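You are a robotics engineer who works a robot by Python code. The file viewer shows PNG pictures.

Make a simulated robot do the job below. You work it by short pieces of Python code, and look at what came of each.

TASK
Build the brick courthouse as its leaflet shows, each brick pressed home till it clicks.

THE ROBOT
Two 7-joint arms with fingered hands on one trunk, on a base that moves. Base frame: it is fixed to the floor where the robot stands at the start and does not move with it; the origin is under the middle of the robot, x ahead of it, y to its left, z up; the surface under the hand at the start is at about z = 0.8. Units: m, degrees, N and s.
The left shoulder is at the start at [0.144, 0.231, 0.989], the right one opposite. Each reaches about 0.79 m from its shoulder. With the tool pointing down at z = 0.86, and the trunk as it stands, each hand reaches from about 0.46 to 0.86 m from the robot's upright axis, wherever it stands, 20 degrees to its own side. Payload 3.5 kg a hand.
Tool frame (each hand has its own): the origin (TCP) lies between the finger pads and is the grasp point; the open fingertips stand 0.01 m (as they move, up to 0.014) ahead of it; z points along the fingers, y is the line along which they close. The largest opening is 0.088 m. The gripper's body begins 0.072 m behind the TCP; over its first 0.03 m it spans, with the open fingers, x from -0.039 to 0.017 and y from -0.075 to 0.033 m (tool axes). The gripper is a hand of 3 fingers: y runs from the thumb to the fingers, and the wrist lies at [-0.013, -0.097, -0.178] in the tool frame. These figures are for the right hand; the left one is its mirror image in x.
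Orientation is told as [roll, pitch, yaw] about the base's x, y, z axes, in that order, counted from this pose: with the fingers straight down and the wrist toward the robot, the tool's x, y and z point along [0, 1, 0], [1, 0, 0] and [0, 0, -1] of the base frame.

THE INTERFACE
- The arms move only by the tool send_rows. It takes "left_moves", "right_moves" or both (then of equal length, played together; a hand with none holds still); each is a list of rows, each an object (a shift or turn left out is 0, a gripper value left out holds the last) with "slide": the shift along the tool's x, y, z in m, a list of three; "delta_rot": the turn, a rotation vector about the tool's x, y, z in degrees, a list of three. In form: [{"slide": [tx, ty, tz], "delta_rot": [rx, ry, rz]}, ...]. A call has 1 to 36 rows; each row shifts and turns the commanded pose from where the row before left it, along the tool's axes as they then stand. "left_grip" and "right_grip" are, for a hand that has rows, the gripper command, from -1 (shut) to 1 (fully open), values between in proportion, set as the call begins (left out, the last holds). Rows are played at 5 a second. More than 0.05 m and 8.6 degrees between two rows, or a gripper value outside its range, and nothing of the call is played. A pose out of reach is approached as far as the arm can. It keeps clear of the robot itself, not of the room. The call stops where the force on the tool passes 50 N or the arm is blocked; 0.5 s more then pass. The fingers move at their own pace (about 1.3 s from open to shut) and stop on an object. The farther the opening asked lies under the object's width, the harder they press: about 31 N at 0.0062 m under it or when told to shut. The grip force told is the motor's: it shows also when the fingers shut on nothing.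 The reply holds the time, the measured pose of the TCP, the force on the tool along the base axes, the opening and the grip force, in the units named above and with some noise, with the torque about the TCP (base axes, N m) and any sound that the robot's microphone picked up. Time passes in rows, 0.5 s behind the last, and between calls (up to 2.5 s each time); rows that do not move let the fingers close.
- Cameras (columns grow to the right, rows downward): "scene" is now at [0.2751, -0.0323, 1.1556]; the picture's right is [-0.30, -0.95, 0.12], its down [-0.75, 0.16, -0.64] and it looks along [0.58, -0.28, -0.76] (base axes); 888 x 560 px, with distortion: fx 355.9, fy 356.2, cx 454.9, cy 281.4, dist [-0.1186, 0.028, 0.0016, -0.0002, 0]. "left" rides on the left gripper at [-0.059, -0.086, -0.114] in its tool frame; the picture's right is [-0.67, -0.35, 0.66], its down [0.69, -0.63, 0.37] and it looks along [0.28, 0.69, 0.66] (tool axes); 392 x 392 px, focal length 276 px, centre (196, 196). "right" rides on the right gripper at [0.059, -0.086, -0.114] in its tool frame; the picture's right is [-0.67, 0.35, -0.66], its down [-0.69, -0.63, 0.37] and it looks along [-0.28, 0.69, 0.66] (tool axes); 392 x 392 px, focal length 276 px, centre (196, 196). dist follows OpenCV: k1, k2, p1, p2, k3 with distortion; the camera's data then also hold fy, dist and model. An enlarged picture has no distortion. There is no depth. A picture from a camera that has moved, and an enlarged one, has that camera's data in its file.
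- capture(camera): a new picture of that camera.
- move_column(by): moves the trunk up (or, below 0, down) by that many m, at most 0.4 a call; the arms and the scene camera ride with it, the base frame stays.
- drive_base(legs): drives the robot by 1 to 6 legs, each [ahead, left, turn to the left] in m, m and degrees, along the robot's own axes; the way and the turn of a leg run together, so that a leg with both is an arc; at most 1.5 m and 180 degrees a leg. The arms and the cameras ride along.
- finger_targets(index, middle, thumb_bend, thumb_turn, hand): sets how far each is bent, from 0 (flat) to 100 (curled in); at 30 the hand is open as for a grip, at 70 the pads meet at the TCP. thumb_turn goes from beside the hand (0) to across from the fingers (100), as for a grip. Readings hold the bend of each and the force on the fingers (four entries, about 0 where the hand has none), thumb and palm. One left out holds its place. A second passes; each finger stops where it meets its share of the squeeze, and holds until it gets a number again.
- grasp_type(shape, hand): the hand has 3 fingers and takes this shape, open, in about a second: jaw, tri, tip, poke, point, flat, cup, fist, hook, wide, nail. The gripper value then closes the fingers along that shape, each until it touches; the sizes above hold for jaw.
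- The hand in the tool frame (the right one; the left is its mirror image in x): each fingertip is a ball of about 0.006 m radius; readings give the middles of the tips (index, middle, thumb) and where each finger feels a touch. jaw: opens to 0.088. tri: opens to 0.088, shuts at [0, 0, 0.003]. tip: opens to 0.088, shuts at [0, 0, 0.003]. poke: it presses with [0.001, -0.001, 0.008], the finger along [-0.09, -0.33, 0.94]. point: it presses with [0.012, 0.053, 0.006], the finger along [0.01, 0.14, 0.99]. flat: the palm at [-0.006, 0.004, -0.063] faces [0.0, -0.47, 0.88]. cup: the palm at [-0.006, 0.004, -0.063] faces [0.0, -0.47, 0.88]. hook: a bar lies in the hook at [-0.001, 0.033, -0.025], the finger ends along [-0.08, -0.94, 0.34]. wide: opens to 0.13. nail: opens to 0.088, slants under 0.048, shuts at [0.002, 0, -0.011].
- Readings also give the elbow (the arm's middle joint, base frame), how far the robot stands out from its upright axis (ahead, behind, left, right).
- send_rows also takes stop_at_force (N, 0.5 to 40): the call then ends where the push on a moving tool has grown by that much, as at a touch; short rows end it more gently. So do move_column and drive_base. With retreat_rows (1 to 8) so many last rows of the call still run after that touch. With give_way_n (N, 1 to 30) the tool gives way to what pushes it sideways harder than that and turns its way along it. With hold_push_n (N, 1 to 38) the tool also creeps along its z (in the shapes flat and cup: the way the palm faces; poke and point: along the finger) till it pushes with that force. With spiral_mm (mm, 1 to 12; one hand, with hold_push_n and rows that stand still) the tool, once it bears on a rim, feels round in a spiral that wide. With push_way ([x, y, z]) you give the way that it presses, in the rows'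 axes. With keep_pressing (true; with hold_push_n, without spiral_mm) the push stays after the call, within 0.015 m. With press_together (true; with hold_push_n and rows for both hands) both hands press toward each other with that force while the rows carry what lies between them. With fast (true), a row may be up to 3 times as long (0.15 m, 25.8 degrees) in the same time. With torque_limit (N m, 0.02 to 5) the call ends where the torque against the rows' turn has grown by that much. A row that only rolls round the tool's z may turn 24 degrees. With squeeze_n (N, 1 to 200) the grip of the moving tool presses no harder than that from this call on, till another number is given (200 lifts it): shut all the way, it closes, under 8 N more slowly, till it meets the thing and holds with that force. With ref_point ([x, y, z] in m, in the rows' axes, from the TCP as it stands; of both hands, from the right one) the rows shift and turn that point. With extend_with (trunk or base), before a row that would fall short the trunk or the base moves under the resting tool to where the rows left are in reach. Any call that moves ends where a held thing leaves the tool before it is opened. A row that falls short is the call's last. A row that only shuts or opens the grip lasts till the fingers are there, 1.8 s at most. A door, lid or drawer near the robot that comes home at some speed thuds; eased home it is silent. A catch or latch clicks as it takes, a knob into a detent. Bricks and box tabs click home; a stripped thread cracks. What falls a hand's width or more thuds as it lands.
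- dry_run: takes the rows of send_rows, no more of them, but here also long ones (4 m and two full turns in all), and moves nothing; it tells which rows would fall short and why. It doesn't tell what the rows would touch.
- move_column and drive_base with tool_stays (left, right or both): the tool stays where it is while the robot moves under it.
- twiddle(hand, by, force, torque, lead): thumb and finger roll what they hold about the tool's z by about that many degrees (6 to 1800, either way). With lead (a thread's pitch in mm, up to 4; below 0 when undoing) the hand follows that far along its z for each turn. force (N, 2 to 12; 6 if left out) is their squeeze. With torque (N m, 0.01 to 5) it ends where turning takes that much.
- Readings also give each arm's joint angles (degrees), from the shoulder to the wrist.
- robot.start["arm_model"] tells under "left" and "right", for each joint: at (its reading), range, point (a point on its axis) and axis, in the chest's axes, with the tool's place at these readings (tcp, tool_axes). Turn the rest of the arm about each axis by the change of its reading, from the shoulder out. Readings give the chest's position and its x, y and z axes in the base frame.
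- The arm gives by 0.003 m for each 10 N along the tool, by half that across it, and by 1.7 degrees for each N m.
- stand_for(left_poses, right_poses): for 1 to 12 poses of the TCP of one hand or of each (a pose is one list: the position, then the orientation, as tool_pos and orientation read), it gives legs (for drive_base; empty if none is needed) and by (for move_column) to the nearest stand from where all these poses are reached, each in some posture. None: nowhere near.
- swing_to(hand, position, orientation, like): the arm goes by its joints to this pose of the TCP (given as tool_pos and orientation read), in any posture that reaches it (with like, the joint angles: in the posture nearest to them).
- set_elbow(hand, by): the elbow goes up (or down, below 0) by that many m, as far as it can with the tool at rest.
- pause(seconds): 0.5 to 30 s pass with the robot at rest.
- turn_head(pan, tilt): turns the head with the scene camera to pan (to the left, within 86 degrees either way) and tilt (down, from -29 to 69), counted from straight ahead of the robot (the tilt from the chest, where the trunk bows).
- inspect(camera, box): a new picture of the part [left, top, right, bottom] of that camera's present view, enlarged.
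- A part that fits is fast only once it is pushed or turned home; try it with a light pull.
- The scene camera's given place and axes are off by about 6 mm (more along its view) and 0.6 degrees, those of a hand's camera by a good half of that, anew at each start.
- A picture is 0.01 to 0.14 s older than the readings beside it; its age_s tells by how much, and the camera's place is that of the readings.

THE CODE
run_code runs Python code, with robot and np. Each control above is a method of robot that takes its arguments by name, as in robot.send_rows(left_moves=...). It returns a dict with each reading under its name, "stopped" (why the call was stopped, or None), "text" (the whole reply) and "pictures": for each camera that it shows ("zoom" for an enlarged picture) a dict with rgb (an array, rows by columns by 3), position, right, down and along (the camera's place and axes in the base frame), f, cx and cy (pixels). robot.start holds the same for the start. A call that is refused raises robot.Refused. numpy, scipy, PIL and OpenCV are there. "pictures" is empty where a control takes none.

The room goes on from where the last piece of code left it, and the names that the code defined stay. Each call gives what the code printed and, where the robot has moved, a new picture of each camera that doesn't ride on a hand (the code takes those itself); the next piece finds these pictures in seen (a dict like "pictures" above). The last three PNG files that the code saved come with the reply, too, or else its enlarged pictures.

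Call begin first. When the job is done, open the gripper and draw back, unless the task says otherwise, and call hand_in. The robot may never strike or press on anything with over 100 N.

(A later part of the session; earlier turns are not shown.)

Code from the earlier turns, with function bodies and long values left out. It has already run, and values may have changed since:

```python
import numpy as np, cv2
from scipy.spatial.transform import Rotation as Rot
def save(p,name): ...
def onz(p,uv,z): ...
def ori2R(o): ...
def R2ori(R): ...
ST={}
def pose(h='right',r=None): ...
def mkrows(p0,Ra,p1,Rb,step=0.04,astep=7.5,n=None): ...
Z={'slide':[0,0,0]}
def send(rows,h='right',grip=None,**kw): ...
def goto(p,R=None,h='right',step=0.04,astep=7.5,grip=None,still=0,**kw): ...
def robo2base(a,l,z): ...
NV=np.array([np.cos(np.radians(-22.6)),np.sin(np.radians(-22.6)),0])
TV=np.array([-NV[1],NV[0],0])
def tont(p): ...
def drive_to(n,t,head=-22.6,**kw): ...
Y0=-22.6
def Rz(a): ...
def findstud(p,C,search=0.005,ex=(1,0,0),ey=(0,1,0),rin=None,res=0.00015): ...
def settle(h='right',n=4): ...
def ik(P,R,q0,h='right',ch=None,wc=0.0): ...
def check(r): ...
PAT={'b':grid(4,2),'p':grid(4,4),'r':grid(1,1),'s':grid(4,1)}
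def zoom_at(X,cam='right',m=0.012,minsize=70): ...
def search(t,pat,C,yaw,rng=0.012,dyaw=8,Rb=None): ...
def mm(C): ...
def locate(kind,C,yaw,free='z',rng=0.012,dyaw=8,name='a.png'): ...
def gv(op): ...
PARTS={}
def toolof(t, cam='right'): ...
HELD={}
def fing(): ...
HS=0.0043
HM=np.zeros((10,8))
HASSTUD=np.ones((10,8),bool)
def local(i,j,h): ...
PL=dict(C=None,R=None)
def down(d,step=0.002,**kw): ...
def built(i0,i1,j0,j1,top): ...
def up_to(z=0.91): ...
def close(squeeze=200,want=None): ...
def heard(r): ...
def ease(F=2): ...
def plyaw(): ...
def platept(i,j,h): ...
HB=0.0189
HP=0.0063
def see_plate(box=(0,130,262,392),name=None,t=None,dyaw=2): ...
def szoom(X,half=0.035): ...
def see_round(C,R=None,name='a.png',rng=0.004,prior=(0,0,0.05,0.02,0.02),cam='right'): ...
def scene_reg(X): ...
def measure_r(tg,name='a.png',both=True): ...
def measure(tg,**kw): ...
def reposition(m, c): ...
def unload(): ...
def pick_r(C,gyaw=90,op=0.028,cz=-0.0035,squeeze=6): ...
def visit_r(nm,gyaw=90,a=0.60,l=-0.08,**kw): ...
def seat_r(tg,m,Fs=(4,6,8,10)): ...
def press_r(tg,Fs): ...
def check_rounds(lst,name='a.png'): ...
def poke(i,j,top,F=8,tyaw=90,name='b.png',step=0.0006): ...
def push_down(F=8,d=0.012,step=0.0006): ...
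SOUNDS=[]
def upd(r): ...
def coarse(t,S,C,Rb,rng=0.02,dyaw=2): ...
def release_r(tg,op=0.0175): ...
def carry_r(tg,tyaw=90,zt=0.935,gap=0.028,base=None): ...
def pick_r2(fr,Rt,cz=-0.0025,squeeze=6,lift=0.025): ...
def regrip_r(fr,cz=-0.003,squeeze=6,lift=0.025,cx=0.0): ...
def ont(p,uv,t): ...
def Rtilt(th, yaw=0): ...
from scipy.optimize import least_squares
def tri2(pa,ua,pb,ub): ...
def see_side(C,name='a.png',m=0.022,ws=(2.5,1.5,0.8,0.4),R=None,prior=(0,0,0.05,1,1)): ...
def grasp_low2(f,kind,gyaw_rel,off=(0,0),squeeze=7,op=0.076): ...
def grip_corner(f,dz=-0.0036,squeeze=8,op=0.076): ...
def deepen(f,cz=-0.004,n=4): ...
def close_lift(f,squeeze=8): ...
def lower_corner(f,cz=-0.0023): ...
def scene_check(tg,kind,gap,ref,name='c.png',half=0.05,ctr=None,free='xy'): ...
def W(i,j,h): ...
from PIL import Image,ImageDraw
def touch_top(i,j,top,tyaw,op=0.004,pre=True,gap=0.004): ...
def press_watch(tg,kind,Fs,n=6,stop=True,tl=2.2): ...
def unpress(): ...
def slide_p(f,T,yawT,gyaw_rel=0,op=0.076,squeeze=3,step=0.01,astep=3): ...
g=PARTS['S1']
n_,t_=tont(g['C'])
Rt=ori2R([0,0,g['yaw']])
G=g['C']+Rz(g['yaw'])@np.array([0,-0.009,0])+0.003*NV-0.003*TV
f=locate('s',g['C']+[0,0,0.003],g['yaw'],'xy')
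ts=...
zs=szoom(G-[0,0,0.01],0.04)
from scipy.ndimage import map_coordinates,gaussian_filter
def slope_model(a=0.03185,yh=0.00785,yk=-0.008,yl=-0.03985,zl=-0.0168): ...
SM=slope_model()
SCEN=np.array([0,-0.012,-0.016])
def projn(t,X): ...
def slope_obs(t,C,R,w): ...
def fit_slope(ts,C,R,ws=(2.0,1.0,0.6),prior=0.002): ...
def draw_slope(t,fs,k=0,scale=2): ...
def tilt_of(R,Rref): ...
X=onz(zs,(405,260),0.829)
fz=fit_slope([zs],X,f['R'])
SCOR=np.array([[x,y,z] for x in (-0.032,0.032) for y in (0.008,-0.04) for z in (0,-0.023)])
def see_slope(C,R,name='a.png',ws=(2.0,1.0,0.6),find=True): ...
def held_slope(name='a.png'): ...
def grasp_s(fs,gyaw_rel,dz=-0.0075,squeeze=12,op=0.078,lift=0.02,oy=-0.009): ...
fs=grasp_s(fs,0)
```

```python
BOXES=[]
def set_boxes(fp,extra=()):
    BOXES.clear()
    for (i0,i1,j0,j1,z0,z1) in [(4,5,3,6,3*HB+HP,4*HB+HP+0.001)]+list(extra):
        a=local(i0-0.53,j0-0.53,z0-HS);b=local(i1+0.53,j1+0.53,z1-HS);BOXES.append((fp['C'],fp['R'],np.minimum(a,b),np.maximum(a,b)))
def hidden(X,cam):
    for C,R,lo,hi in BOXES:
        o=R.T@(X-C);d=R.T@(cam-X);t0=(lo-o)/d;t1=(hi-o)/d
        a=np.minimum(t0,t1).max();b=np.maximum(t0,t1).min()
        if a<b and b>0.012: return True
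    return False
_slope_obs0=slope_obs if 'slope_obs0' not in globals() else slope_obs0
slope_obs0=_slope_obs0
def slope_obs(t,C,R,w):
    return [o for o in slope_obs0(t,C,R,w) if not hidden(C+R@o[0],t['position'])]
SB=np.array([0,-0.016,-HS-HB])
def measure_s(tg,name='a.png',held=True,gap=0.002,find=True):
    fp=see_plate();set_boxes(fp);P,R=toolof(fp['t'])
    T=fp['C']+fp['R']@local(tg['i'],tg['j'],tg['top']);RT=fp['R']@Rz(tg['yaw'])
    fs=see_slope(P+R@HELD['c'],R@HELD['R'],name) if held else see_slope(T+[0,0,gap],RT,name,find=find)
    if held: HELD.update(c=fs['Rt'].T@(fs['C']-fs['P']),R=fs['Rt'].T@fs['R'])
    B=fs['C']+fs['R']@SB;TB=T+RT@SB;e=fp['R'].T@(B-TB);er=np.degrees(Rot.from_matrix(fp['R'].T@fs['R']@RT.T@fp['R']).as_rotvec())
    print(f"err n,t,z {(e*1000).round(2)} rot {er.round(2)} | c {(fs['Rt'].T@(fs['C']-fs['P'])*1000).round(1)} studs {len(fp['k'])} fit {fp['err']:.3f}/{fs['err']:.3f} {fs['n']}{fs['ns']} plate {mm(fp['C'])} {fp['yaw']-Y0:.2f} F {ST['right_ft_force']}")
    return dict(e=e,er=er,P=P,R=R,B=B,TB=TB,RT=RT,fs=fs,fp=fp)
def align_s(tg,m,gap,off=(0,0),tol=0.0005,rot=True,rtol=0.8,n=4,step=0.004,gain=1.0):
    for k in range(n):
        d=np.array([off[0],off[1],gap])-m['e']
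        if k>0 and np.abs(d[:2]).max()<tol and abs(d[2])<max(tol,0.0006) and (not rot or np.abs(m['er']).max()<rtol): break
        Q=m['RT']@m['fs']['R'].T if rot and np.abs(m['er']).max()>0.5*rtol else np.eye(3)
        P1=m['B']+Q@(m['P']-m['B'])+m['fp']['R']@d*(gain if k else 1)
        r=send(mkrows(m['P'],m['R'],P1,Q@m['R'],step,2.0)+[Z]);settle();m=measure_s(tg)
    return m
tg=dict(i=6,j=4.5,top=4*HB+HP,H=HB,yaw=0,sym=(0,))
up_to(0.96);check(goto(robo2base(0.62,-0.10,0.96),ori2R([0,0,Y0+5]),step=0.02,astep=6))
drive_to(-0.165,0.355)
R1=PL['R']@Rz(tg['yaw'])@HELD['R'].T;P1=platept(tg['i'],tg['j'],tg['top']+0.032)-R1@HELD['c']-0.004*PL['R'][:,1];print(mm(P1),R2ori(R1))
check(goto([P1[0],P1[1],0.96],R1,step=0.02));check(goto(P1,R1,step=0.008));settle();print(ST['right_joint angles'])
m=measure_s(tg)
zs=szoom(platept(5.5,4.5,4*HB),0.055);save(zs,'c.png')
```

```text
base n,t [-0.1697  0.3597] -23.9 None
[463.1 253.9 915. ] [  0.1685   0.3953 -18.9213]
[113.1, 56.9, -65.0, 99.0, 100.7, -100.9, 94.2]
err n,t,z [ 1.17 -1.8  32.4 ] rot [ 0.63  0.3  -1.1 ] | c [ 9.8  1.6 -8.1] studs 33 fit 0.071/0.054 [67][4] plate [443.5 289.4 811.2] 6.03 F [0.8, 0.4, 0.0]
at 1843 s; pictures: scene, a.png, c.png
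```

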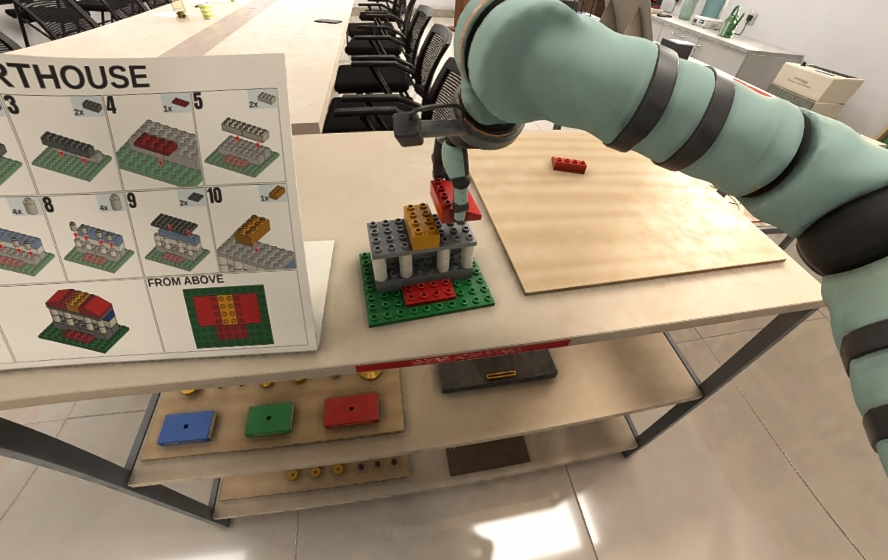

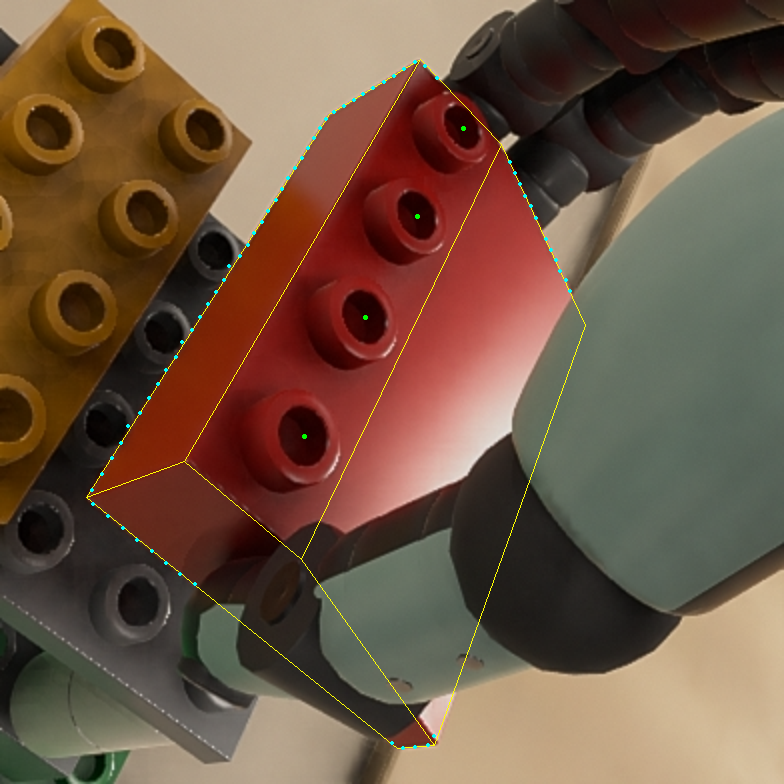

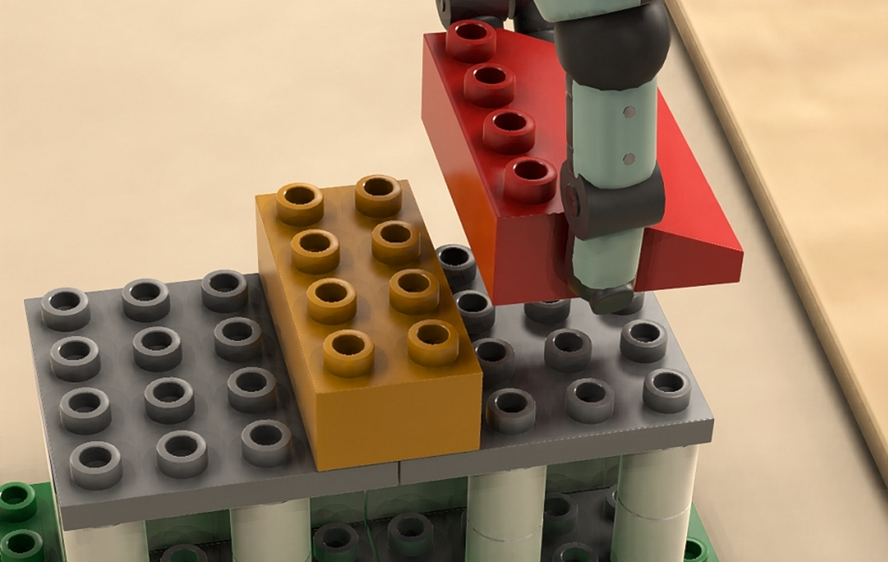

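```python
m=align_s(tg,m,0.026,off=(0,-0.003),tol=0.001,n=2,rtol=0.7)
assert m['e'][1]<-0.0017
m=align_s(tg,m,0.015,off=(0,-0.0028),tol=0.001,n=1,rot=False)
m=align_s(tg,m,0.008,off=(0,-0.002),tol=0.0007,n=2,rot=False)
zs=szoom(platept(6,4.5,3.6*HB),0.045);save(zs,'c.png')
```

```text
err n,t,z [ 0.9  -3.17 25.62] rot [ 0.    0.11 -0.66] | c [ 9.8  1.5 -8.2] studs 33 fit 0.072/0.047 [68][4] plate [443.2 290.9 809.2] 5.96 F [-0.7, 0.3, -0.6]
err n,t,z [-0.01 -2.28 15.06] rot [-0.01  0.02 -0.65] | c [ 9.8  1.5 -8.2] studs 26 fit 0.073/0.047 [59][4] plate [444.  289.6 809.7] 5.93 F [-0.3, -0.1, -0.2]
err n,t,z [-0.37 -1.92  8.31] rot [-0.36  0.1  -0.66] | c [ 9.8  1.5 -8.2] studs 26 fit 0.089/0.037 [32][4] plate [443.3 289.7 810.7] 6.00 F [0.2, 1.4, 0.1]
at 1848 s; pictures: scene, a.png, c.png
```

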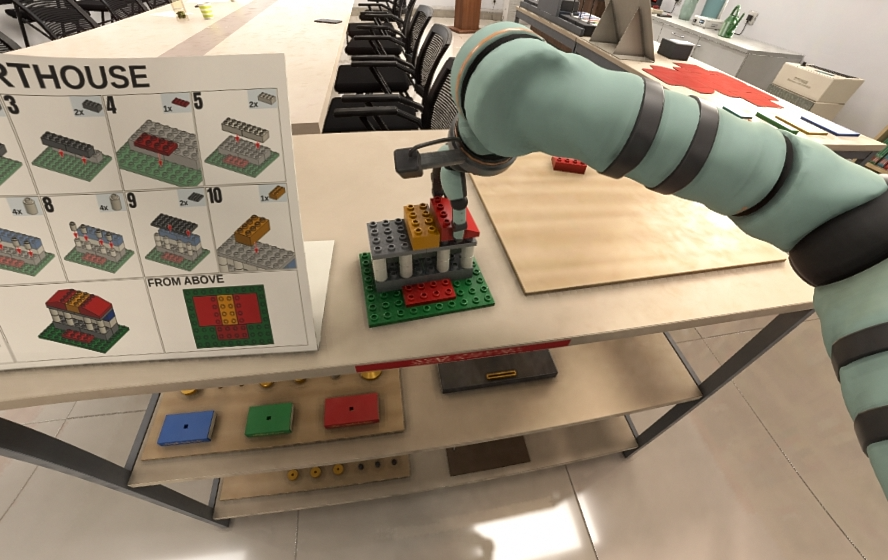

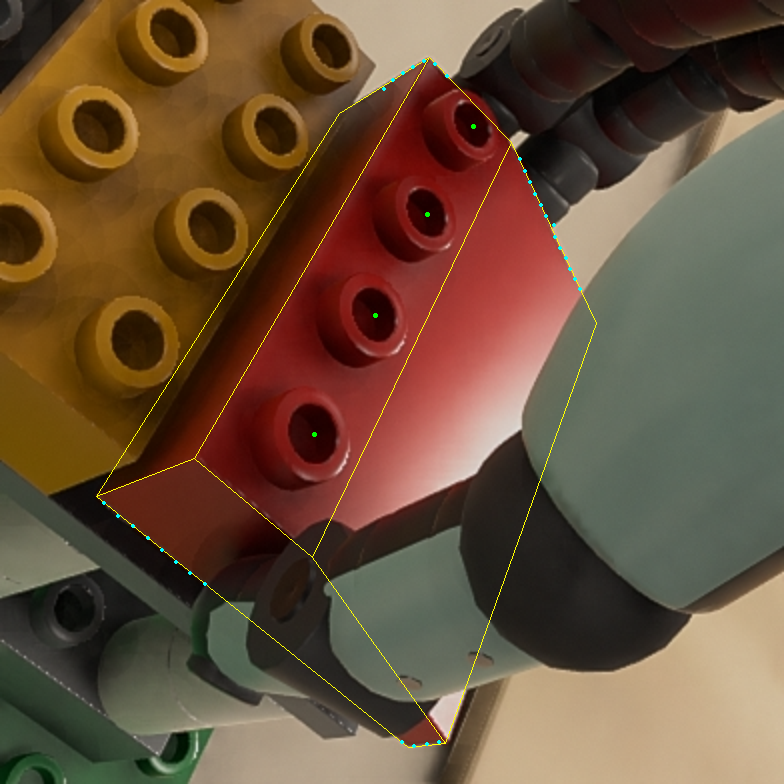

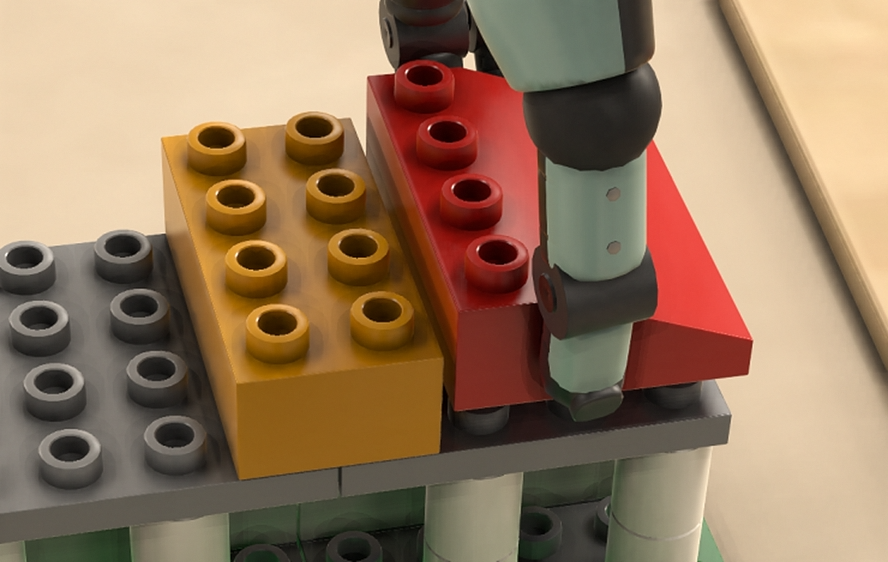

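```python
m=align_s(tg,m,0.007,off=(0,-0.001),tol=0.0006,n=2,rot=True,rtol=0.5)
m=align_s(tg,m,0.0062,off=(0,-0.0001),tol=0.00035,n=5,rot=False,gain=0.8)
r=down(0.005,0.001,stop_at_force=2);print('touch',r['stopped'] is not None,r['right_ft_force'],heard(r));settle();m=measure_s(tg)
r=send([Z]*5,hold_push_n=5);print(r['right_mean force'],heard(r));m=measure_s(tg);fing()
```

```text
err n,t,z [-1.26 -0.94  7.37] rot [0.19 0.01 0.43] | c [ 9.7  1.5 -8.2] studs 28 fit 0.077/0.058 [31][4] plate [444.1 290.4 809.9] 5.98 F [0.0, -0.4, 0.1]
err n,t,z [ 0.55 -1.68  6.63] rot [ 0.09  0.07 -0.18] | c [ 9.7  1.5 -8.2] studs 26 fit 0.077/0.052 [30][4] plate [443.9 289.2 810.2] 6.10 F [-0.4, 0.5, -1.5]
err n,t,z [0.16 0.15 6.03] rot [-0.26  0.08  0.04] | c [ 9.7  1.6 -8. ] studs 29 fit 0.081/0.047 [28][4] plate [444.2 288.8 809.3] 6.10 F [-1.0, -0.8, 0.3]
touch True [-0.9, 1.0, -0.1] None
err n,t,z [ 0.49 -0.13  3.61] rot [-0.27 -0.36 -0.05] | c [ 9.9  1.4 -8. ] studs 29 fit 0.072/0.055 [28][4] plate [442.1 290.9 809.8] 6.06 F [-1.0, -0.3, 0.9]
[0.3, -0.99, 3.39] None
err n,t,z [ 0.47 -0.21  3.56] rot [-0.66 -0.48 -0.07] | c [ 9.7  1.5 -8.2] studs 29 fit 0.090/0.056 [28][4] plate [443.1 289.9 809.5] 6.03 F [0.5, -1.2, 4.8]
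   tips [[7.2, 35.5, 2.7], [-6.3, 34.8, 2.5], [-0.4, -35.9, 2.9]] forces [6.0, 5.7, 0.0, 0.0, 11.5, 0.0] open 0.0601 gf 11.9 ['right_touch: [[0.0073, 0.0315, 0.0032], [-0.0066, 0.0307, 0.0034], [0.0003, -0.0323, 0.0034]]']
at 1855 s; pictures: scene, a.png
```

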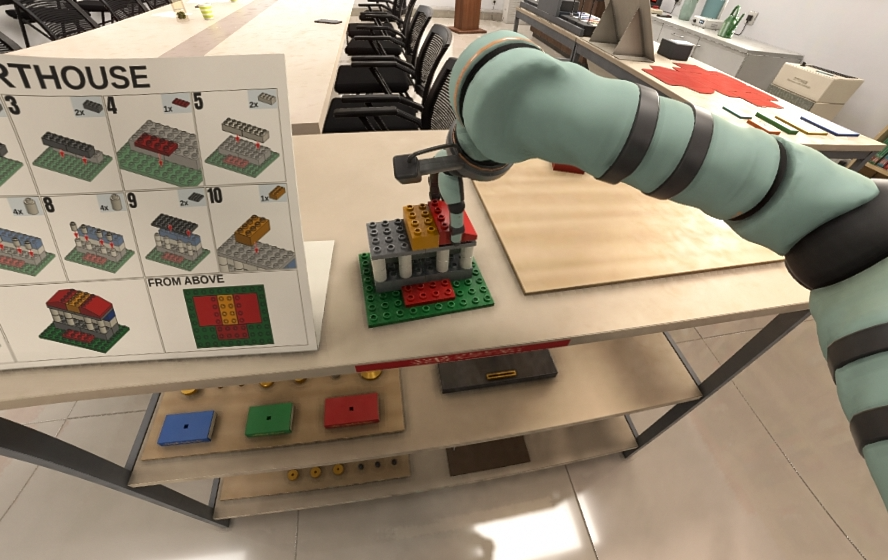

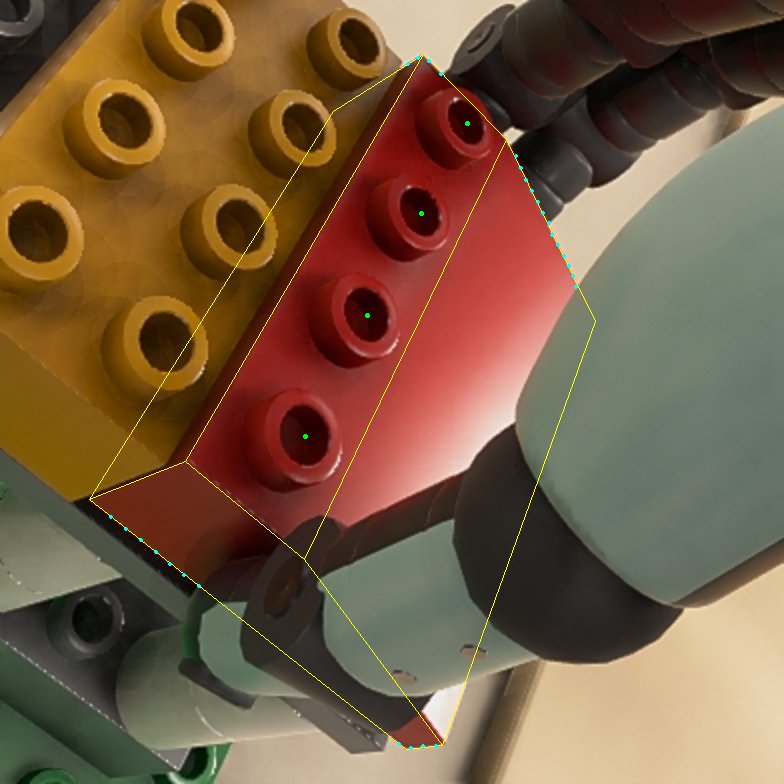

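```python
ease(1);r=send([Z]*3,grip=-1,squeeze_n=2);r=send([Z]*2,grip=gv(0.066));r=send([Z]*3,grip=gv(0.078));upd(robot.pause(seconds=0.5));fing();print(ST['right_ft_force'])
P,R=pose();r=send(mkrows(P,R,P+[0,0,0.018],R,0.003),stop_at_force=3);print(r['stopped']);r=goto(P+[0,0,0.035]);print(r['stopped']);settle()
v=measure_s(tg,held=False,gap=0.0036,name='b.png')
P,R=pose();check(goto(P+[0,0,0.005]-0.02*TV,ori2R([0,0,plyaw()+90]),grip=gv(0.004),squeeze_n=200));settle();print(ST['right_joint angles'])
v=measure_s(tg,held=False,gap=0.0036)
zs=szoom(platept(6.5,4,3.6*HB),0.045);save(zs,'c.png')
```

```text
eased [-0.1, -0.4, 0.8] None
   tips [[7.8, 45.4, 2.1], [-7.6, 44.4, 2.7], [-0.3, -46.2, 2.2]] forces [0.0, 0.1, 0.0, 0.0, 0.0, 0.0] open 0.0763 gf 0.0 []
[-0.7, 0.4, -0.5]
None
None
err n,t,z [ 0.32 -0.15  3.57] rot [-0.71 -0.43 -0.05] | c [10.5  0.4 25.7] studs 28 fit 0.063/0.029 [33][4] plate [443.2 290.1 809.8] 6.03 F [-0.3, 0.5, 0.0]
[103.4, 47.7, -43.3, 65.4, 146.8, -115.0, -13.9]
err n,t,z [-0.2   0.31  3.14] rot [-0.73  0.76  0.23] | c [-0.9 33.6 30.2] studs 42 fit 0.065/0.069 [80][2] plate [440.8 290.8 810. ] 5.91 F [0.1, -0.4, 0.2]
at 1866 s; pictures: scene, b.png, a.png, c.png
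```

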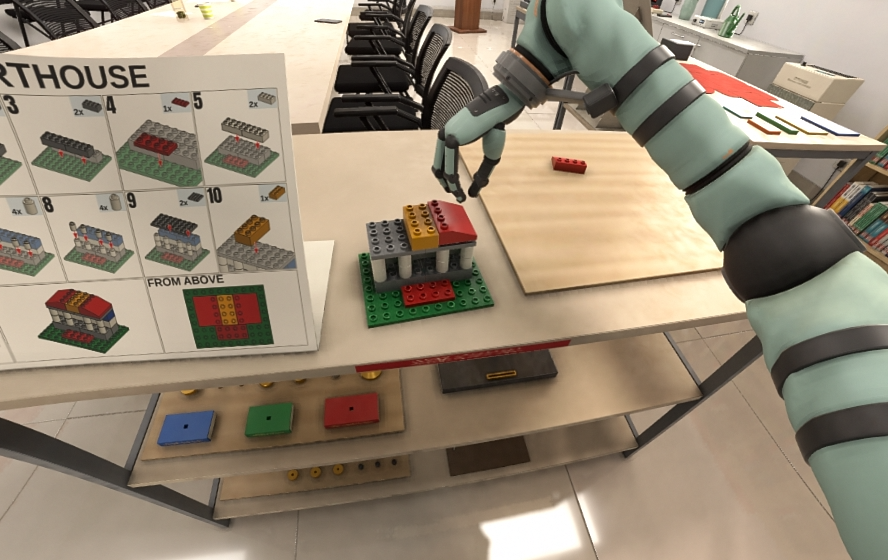

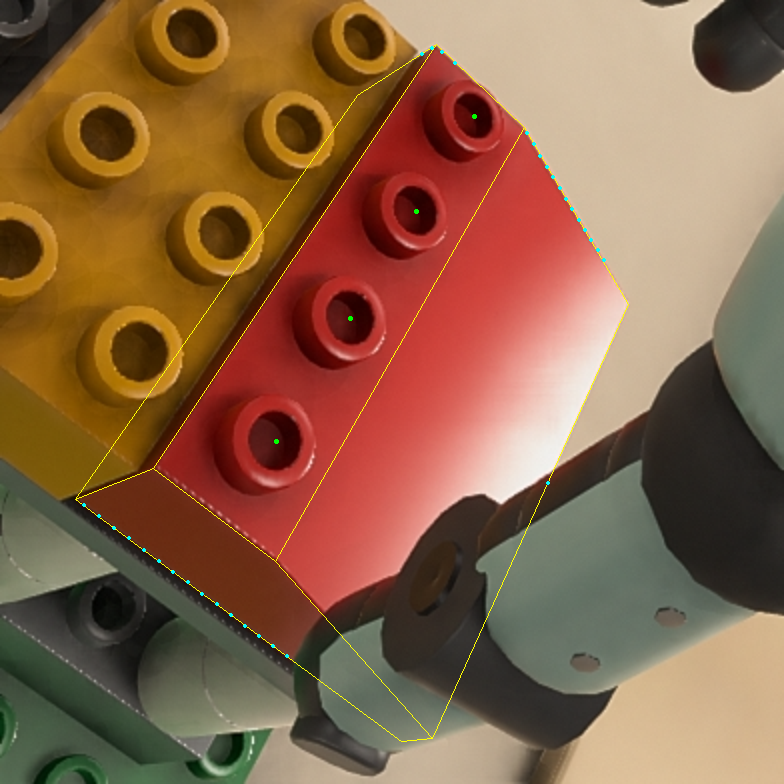

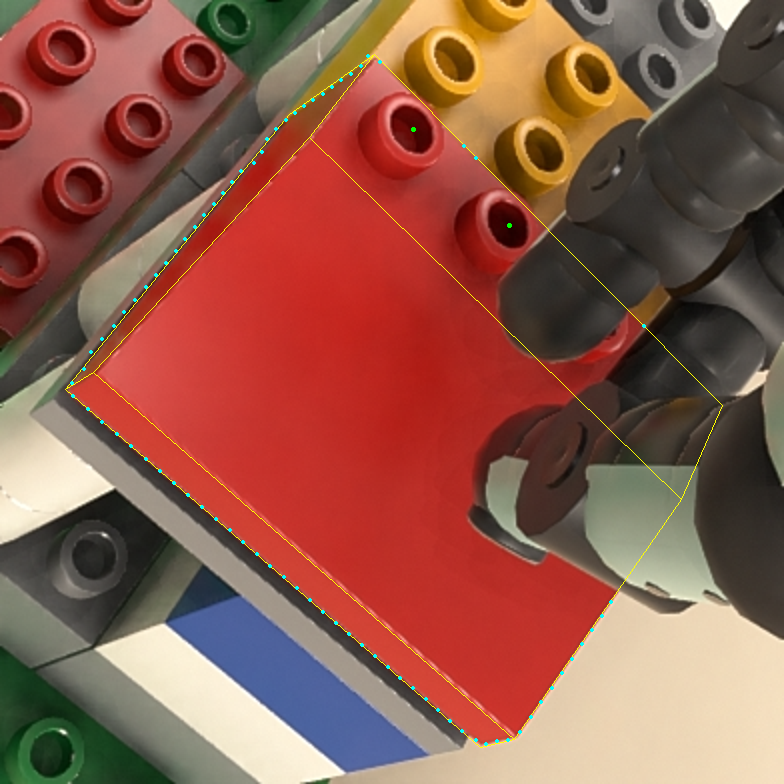

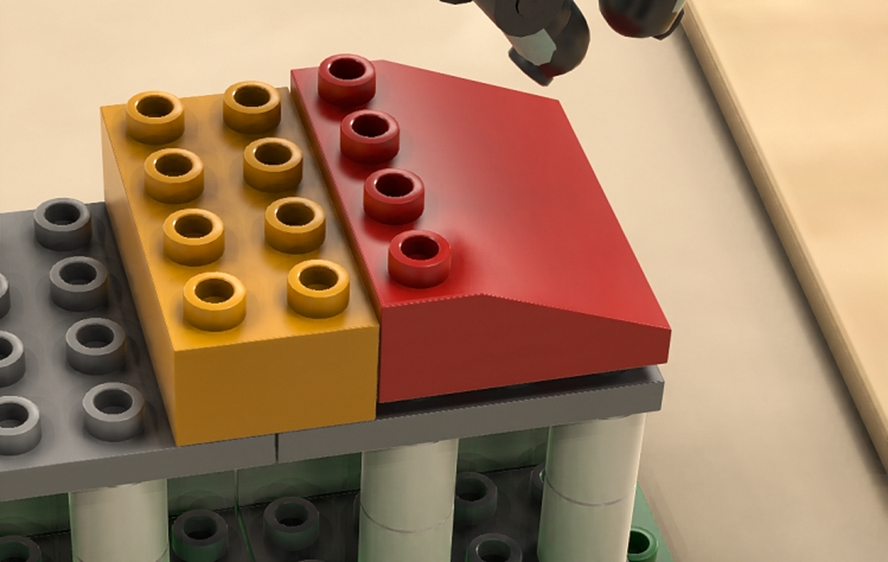

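```python
def touch_at(i,j,h,Rt,clear=0.015,op=0.004):
    # TCP goes over plate point (i,j); h is the height (as a stud top) of the surface the tips will meet
    fp=see_plate();P,R=toolof(fp['t']);T=fp['C']+fp['R']@local(i,j,h)-Rt[:,1]*0.0015
    if P[2]<T[2]+clear: check(goto([P[0],P[1],T[2]+clear],step=0.005));P,R=pose()
    check(send(mkrows(P,R,[T[0],T[1],max(P[2],T[2]+clear)],Rt,0.008,5),grip=gv(op)));check(goto(T+[0,0,clear],Rt,step=0.005));settle()
    r=down(0.014,0.001,stop_at_force=2.5);print('touch at',round((pose()[0][2]-T[2])*1000,1),r['right_ft_force'],r['stopped'] is not None);fing()
def press_s(tg,Fs,n=6,tl=2.6,stop=True,gap=0.003,**kw):
    hs=[]
    for F in Fs:
        r=send([Z]*n,hold_push_n=F,**kw);h=heard(r);print('press',F,r['right_mean force'],ST['right_moment'],r['stopped'],'HEARD',h,ST['right_finger forces'])
        try: v=measure_s(tg,held=False,gap=gap,find=False);gap=v['e'][2]
        except Exception as ex: print('no fit',ex);v=None
        if h: hs.append(h)
        if 'pop' in str(h) or (stop and 'click' in str(h)): break
        if v is not None and np.abs(v['er']).max()>tl: print('tilted');break
    return hs
Rp=ori2R([0,0,plyaw()+90])
touch_at(7.42,4.5,tg['top']+0.0035-0.007,Rp,clear=0.016)
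hs=press_s(tg,(8,14,20));fing()
zs=szoom(platept(6.5,4,3.6*HB),0.045);save(zs,'c.png')
```

```text
touch at 11.7 [-0.5, -1.3, 1.4] True
   tips [[7.0, 7.2, 3.1], [-6.4, 7.6, 2.6], [0.1, -8.6, 2.5]] forces [1.8, 0.0, 0.1, 0.0, 0.0, 0.0] open 0.0045 gf 0.0 ['right_touch: [[0.0041, 0.0094, 0.0099], -, -]']
press 8 [-0.53, -1.55, 6.34] [0.06, 0.04, 0.0] None HEARD None [6.6, 0.9, 0.0, 0.0, 0.0, 0.0]
err n,t,z [-0.39 -0.04  3.68] rot [-1.15  0.26  0.11] | c [-1.4 25.3  5.4] studs 37 fit 0.065/0.081 [79][1] plate [443.1 291.1 808.3] 5.77 F [-1.5, -2.0, 7.0]
press 14 [0.8, -2.87, 12.94] [0.06, 0.0, -0.02] None HEARD None [14.1, 1.0, 0.1, 0.0, 0.0, 0.0]
err n,t,z [-0.21  0.1   3.31] rot [-1.36  0.54  0.38] | c [-1.9 25.6  5.7] studs 37 fit 0.072/0.065 [79][1] plate [443.2 291.3 809.5] 5.94 F [1.7, -3.0, 15.1]
press 20 [1.31, -3.86, 18.58] [0.14, -0.01, 0.02] None HEARD None [17.5, 3.2, 0.0, 0.0, 0.1, 0.0]
err n,t,z [0.05 0.52 2.18] rot [-0.31 -1.93 -0.02] | c [-1.9 25.5  5.5] studs 37 fit 0.062/0.069 [76][1] plate [443.1 290.9 810.6] 5.82 F [0.4, -5.0, 21.2]
   tips [[6.8, 6.1, 3.2], [-6.4, 7.6, 2.6], [0.1, -8.6, 2.5]] forces [17.5, 3.2, 0.0, 0.0, 0.1, 0.0] open 0.0043 gf 0.0 ['right_touch: [[0.0035, 0.0073, 0.0104], [-0.009, 0.0114, 0.0071], -]']
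at 1876 s; pictures: scene, a.png, c.png
```

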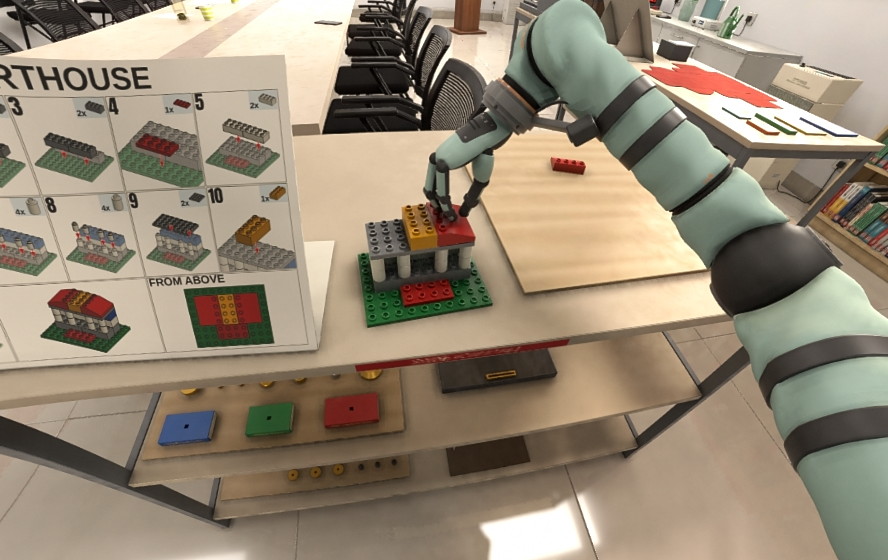

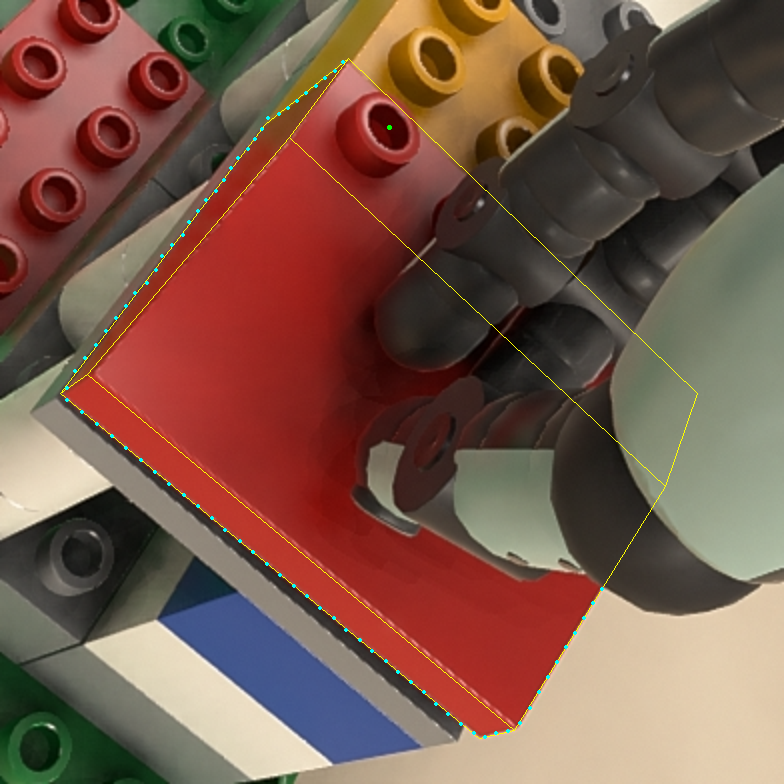

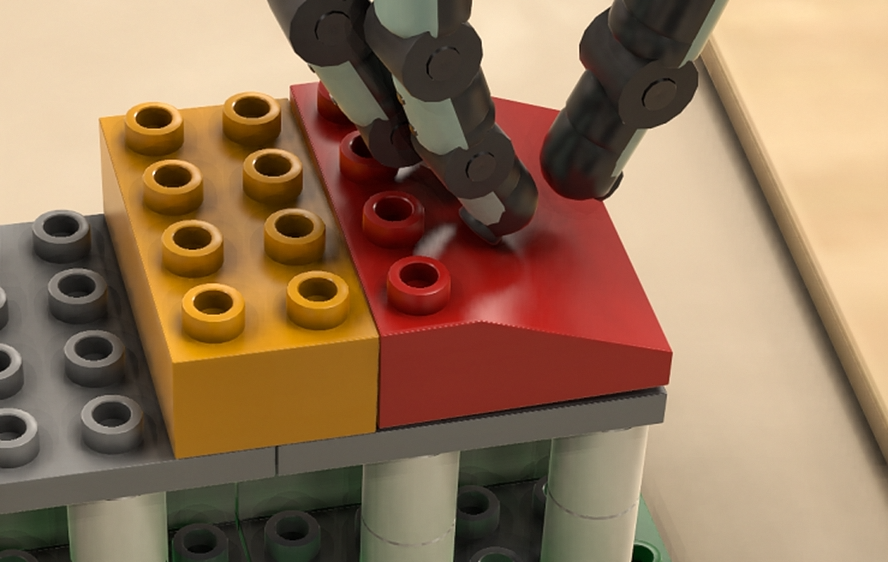

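```python
hs=press_s(tg,(24,28,32,35),gap=0.002,tl=3.5);fing()
zs=szoom(platept(6.5,4,3.6*HB),0.045);save(zs,'c.png')
```

```text
press 24 [-0.39, -5.3, 23.02] [0.16, -0.01, 0.02] None HEARD None [23.1, 3.1, 0.0, 0.1, 0.1, 0.0]
err n,t,z [0.23 0.72 1.98] rot [-0.31 -1.91  0.12] | c [-1.7 26.5  5. ] studs 36 fit 0.075/0.046 [71][1] plate [442.1 291.3 808.4] 5.87 F [-0.9, -6.7, 26.1]
press 28 [-0.63, -6.42, 26.88] [0.18, 0.02, 0.01] None HEARD None [27.0, 2.0, 0.0, 0.1, 0.0, 0.0]
err n,t,z [0.14 0.73 2.23] rot [ 2.67 -2.56  0.65] | c [-1.6 25.3  3.9] studs 36 fit 0.062/0.119 [74][1] plate [443.5 292.1 809.2] 5.88 F [-0.2, -7.6, 28.6]
   *** SOUND 1880.8 click
press 32 [0.24, -7.59, 28.06] [0.26, -0.04, -0.03] None HEARD click [23.6, 4.4, 0.0, 0.0, 0.0, 0.1]
err n,t,z [0.17 0.76 0.23] rot [0.85 0.23 0.15] | c [-2.1 28.   2.8] studs 36 fit 0.062/0.049 [78][1] plate [441.9 294.4 809.9] 5.83 F [0.6, -6.3, 28.4]
   tips [[8.0, 10.5, 0.3], [-6.8, 5.6, 3.1], [0.1, -8.6, 2.5]] forces [23.6, 4.4, 0.0, 0.0, 0.0, 0.1] open 0.008 gf 0.1 ['right_touch: [[0.0038, 0.0104, 0.0075], [-0.0084, 0.0222, 0.0005], -]']
at 1881 s; pictures: scene, a.png, c.png
```

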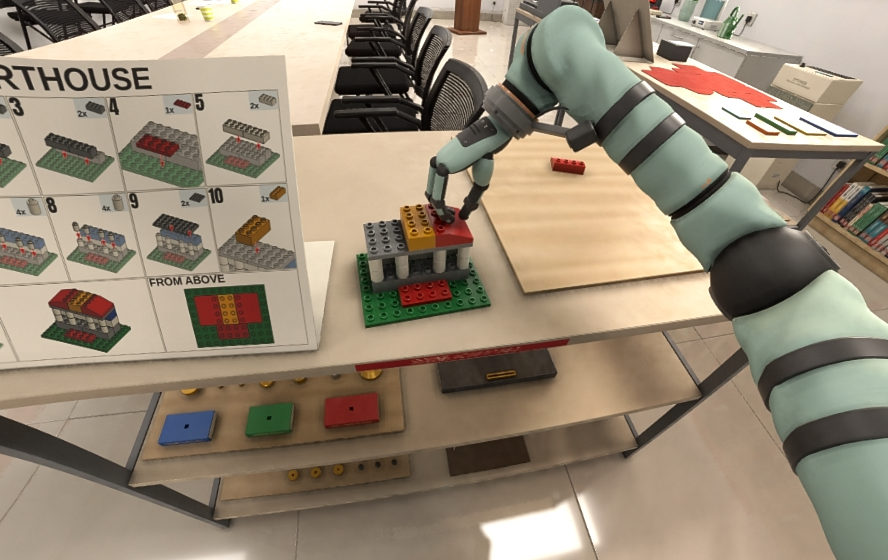

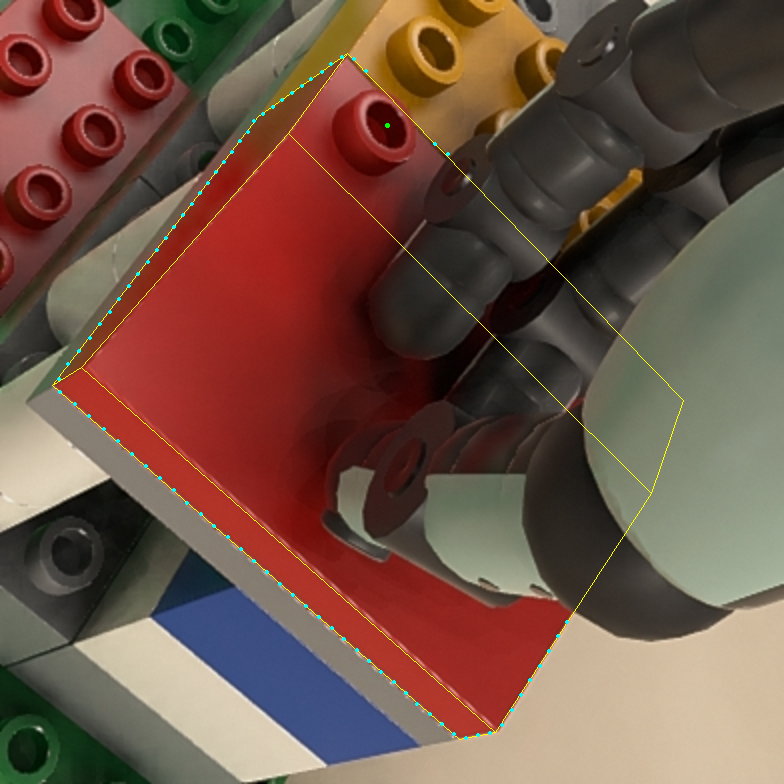

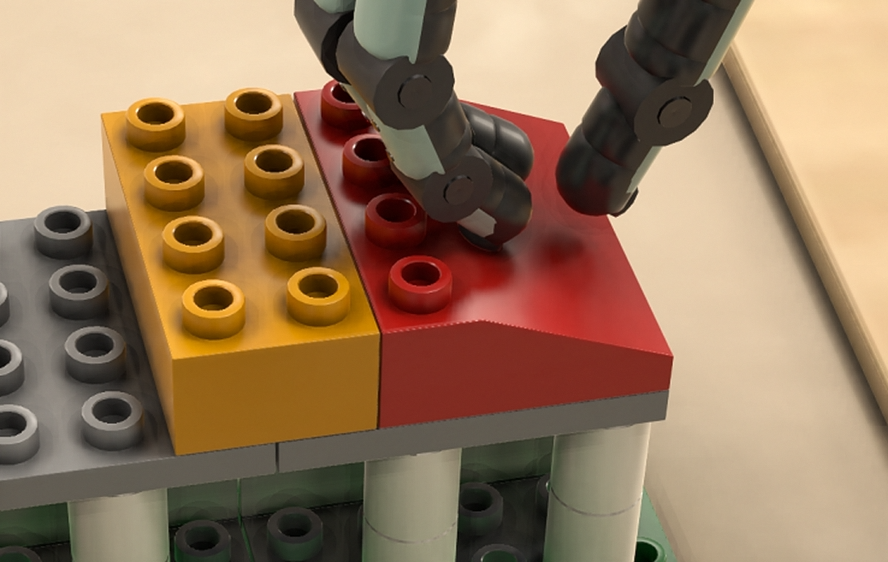

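```python
unpress();v=measure_s(tg,held=False,gap=0.0003,find=False)
zs=szoom(platept(5.5,4,3*HB),0.055);save(zs,'c.png');print(SOUNDS[-3:])
built(6,8,3,6,tg['top']);print(HASSTUD.shape if hasattr(HASSTUD,'shape') else type(HASSTUD),HM.shape)
print((HM*1000).round(0).T[::-1])
```

```text
eased [0.1, 0.0, -0.3]
err n,t,z [ 0.21  1.52 -1.04] rot [2.51 0.12 0.19] | c [-0.5 34.2 32.2] studs 42 fit 0.071/0.038 [84][4] plate [440.7 299.8 809.8] 5.68 F [-0.5, -0.3, 0.7]
[(1714.7, 'click'), (1806.7, 'click'), (1880.8, 'click')]
(10, 8) (10, 8)
[[ 0.  0.  0.  0.  0.  0.  0.  0.  0.  0.]
 [ 0. 63. 63. 63. 82. 82. 82. 82. 82.  0.]
 [ 0. 63. 63. 63. 82. 82. 82. 82. 82.  0.]
 [ 0. 63. 63. 63. 82. 82. 82. 82. 82.  0.]
 [ 0. 63. 63. 63. 82. 82. 82. 82. 82.  0.]
 [ 0.  0.  0.  6.  6.  6.  6.  0.  0.  0.]
 [ 0.  0.  0.  6.  6.  6.  6.  0.  0.  0.]
 [ 0.  0.  0.  0.  0.  0.  0.  0.  0.  0.]]
at 1887 s; pictures: scene, a.png, c.png
```

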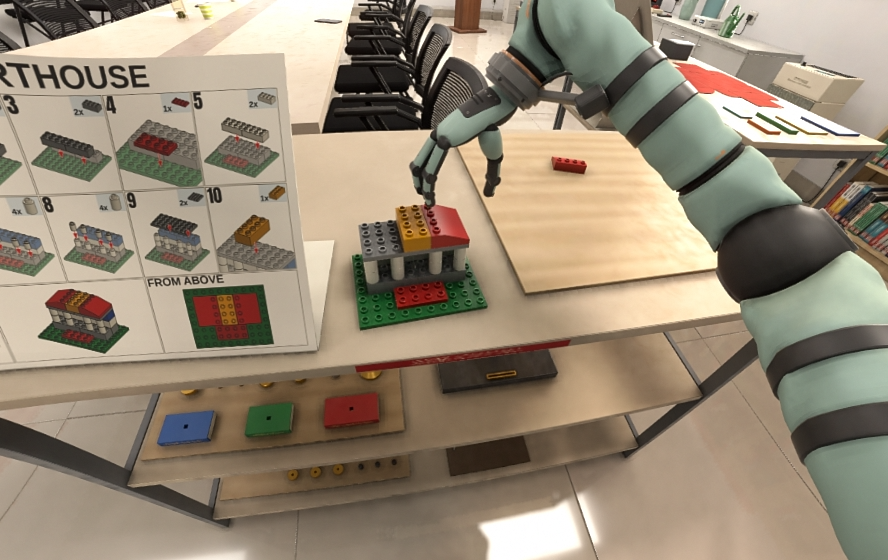

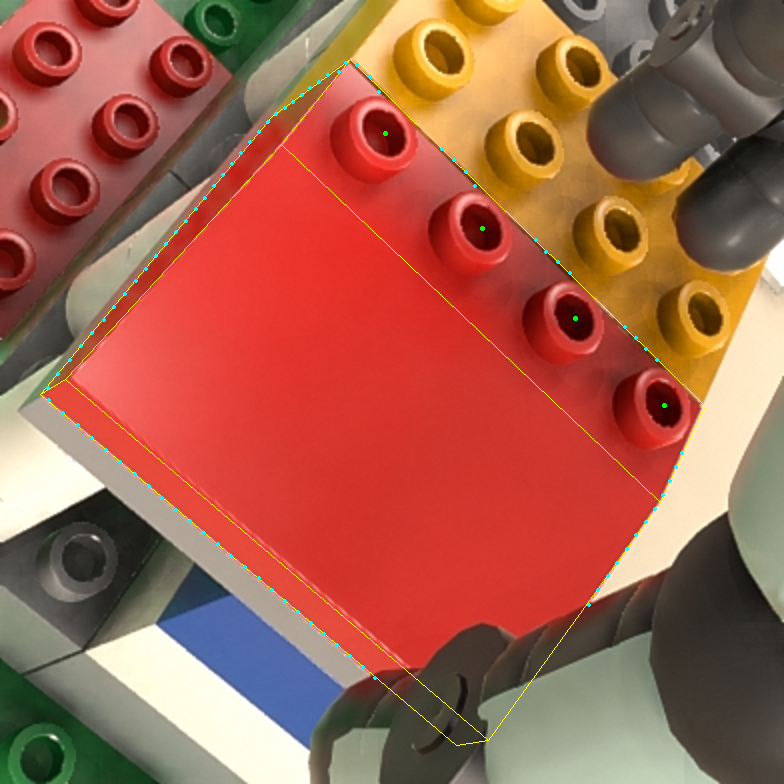

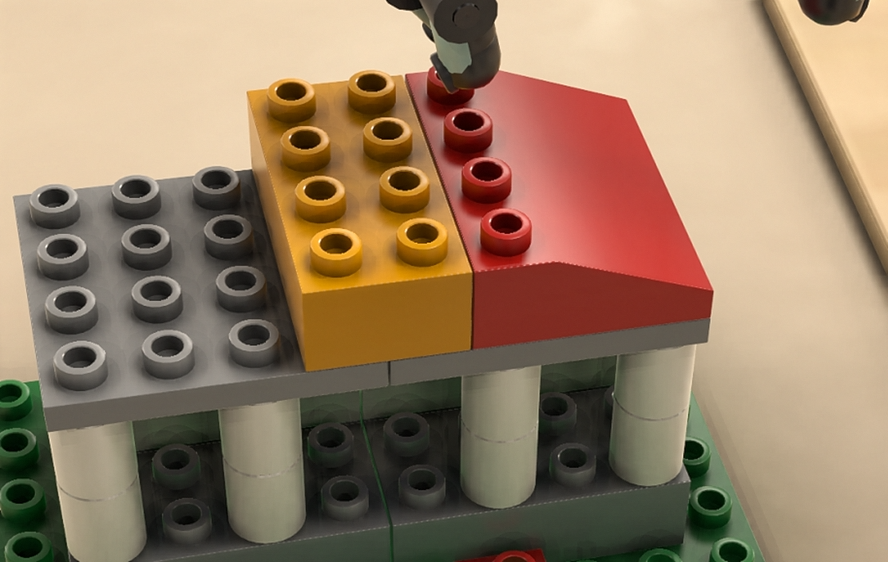

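```python
HASSTUD[7:9,3:7]=False;BOXES.clear()
up_to(0.96);check(goto(robo2base(0.62,-0.12,0.96),ori2R([0,0,Y0+76])));upd(robot.grasp_type(shape='tri',hand='right'))
g=PARTS['S2'];n_,t_=tont(g['C']);drive_to(0.005,t_+0.08)
Rt=ori2R([0,0,g['yaw']]);G=g['C']+Rz(g['yaw'])@np.array([0,-0.009,0])+0.002*NV-0.003*TV
check(goto([G[0],G[1],0.93],Rt,grip=gv(0.078)));check(goto([G[0],G[1],0.862],Rt));settle();print(ST['right_joint angles'])
f=locate('s',g['C']+[0,0,0.003],g['yaw'],'xy');fs=see_slope(f['C'],f['R']);print(mm(fs['C']),fs['yaw']-Y0,tilt_of(fs['R'],Rz(fs['yaw'])),fs['n'])
q=np.array(ST['right_joint angles'])
for a,l,yw in [(0.6,-0.05,120),(0.6,-0.05,126),(0.6,0.0,126),(0.66,-0.1,122),(0.72,-0.15,-58),(0.74,-0.25,-58),(0.70,-0.3,-58)]:
    q0=np.array([103,35,-45,68,149,-117,-20.]) if yw>0 else np.array([112,45,-80,80,100,-115,150.])
    o=ik(robo2base(a,l,0.822),ori2R([0,0,Y0+yw]),q0,'right',wc=0.01);print(a,l,yw,o[0].round(0),round(o[1],4),round(o[2]))
```

```text
base n,t [0.0095 0.0472] -24.0 None
[102.6, 36.9, -44.7, 50.3, 124.4, -96.8, -15.0]
part [707.  -34.9 829. ] yaw 74.5 n 4 err 0.011 0.03 score 3.24
[706.9 -34.9 829. ] 74.49579355631485 [ 0.5346 -0.0598  0.0003] [84]
0.6 -0.05 120 [  95.   35.  -44.   64.  146. -120.  -31.] 0.0 18
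0.6 -0.05 126 [  97.   34.  -44.   60.  150. -126.  -34.] 0.0 14
0.6 0.0 126 [ 100.   26.  -45.   53.  146. -123.  -34.] 0.0 18
0.66 -0.1 122 [ 105.   28.  -43.   29.  149. -135.  -45.] 0.0 15
0.72 -0.15 -58 [ 114.   37.  -82.   61.  103. -119.  144.] 0.0 28
0.74 -0.25 -58 [ 109.   48.  -78.   61.   96. -112.  130.] 0.0 42
0.7 -0.3 -58 [ 107.   61.  -78.   78.   98. -113.  134.] 0.0 38
at 1897 s; pictures: scene, a.png
```

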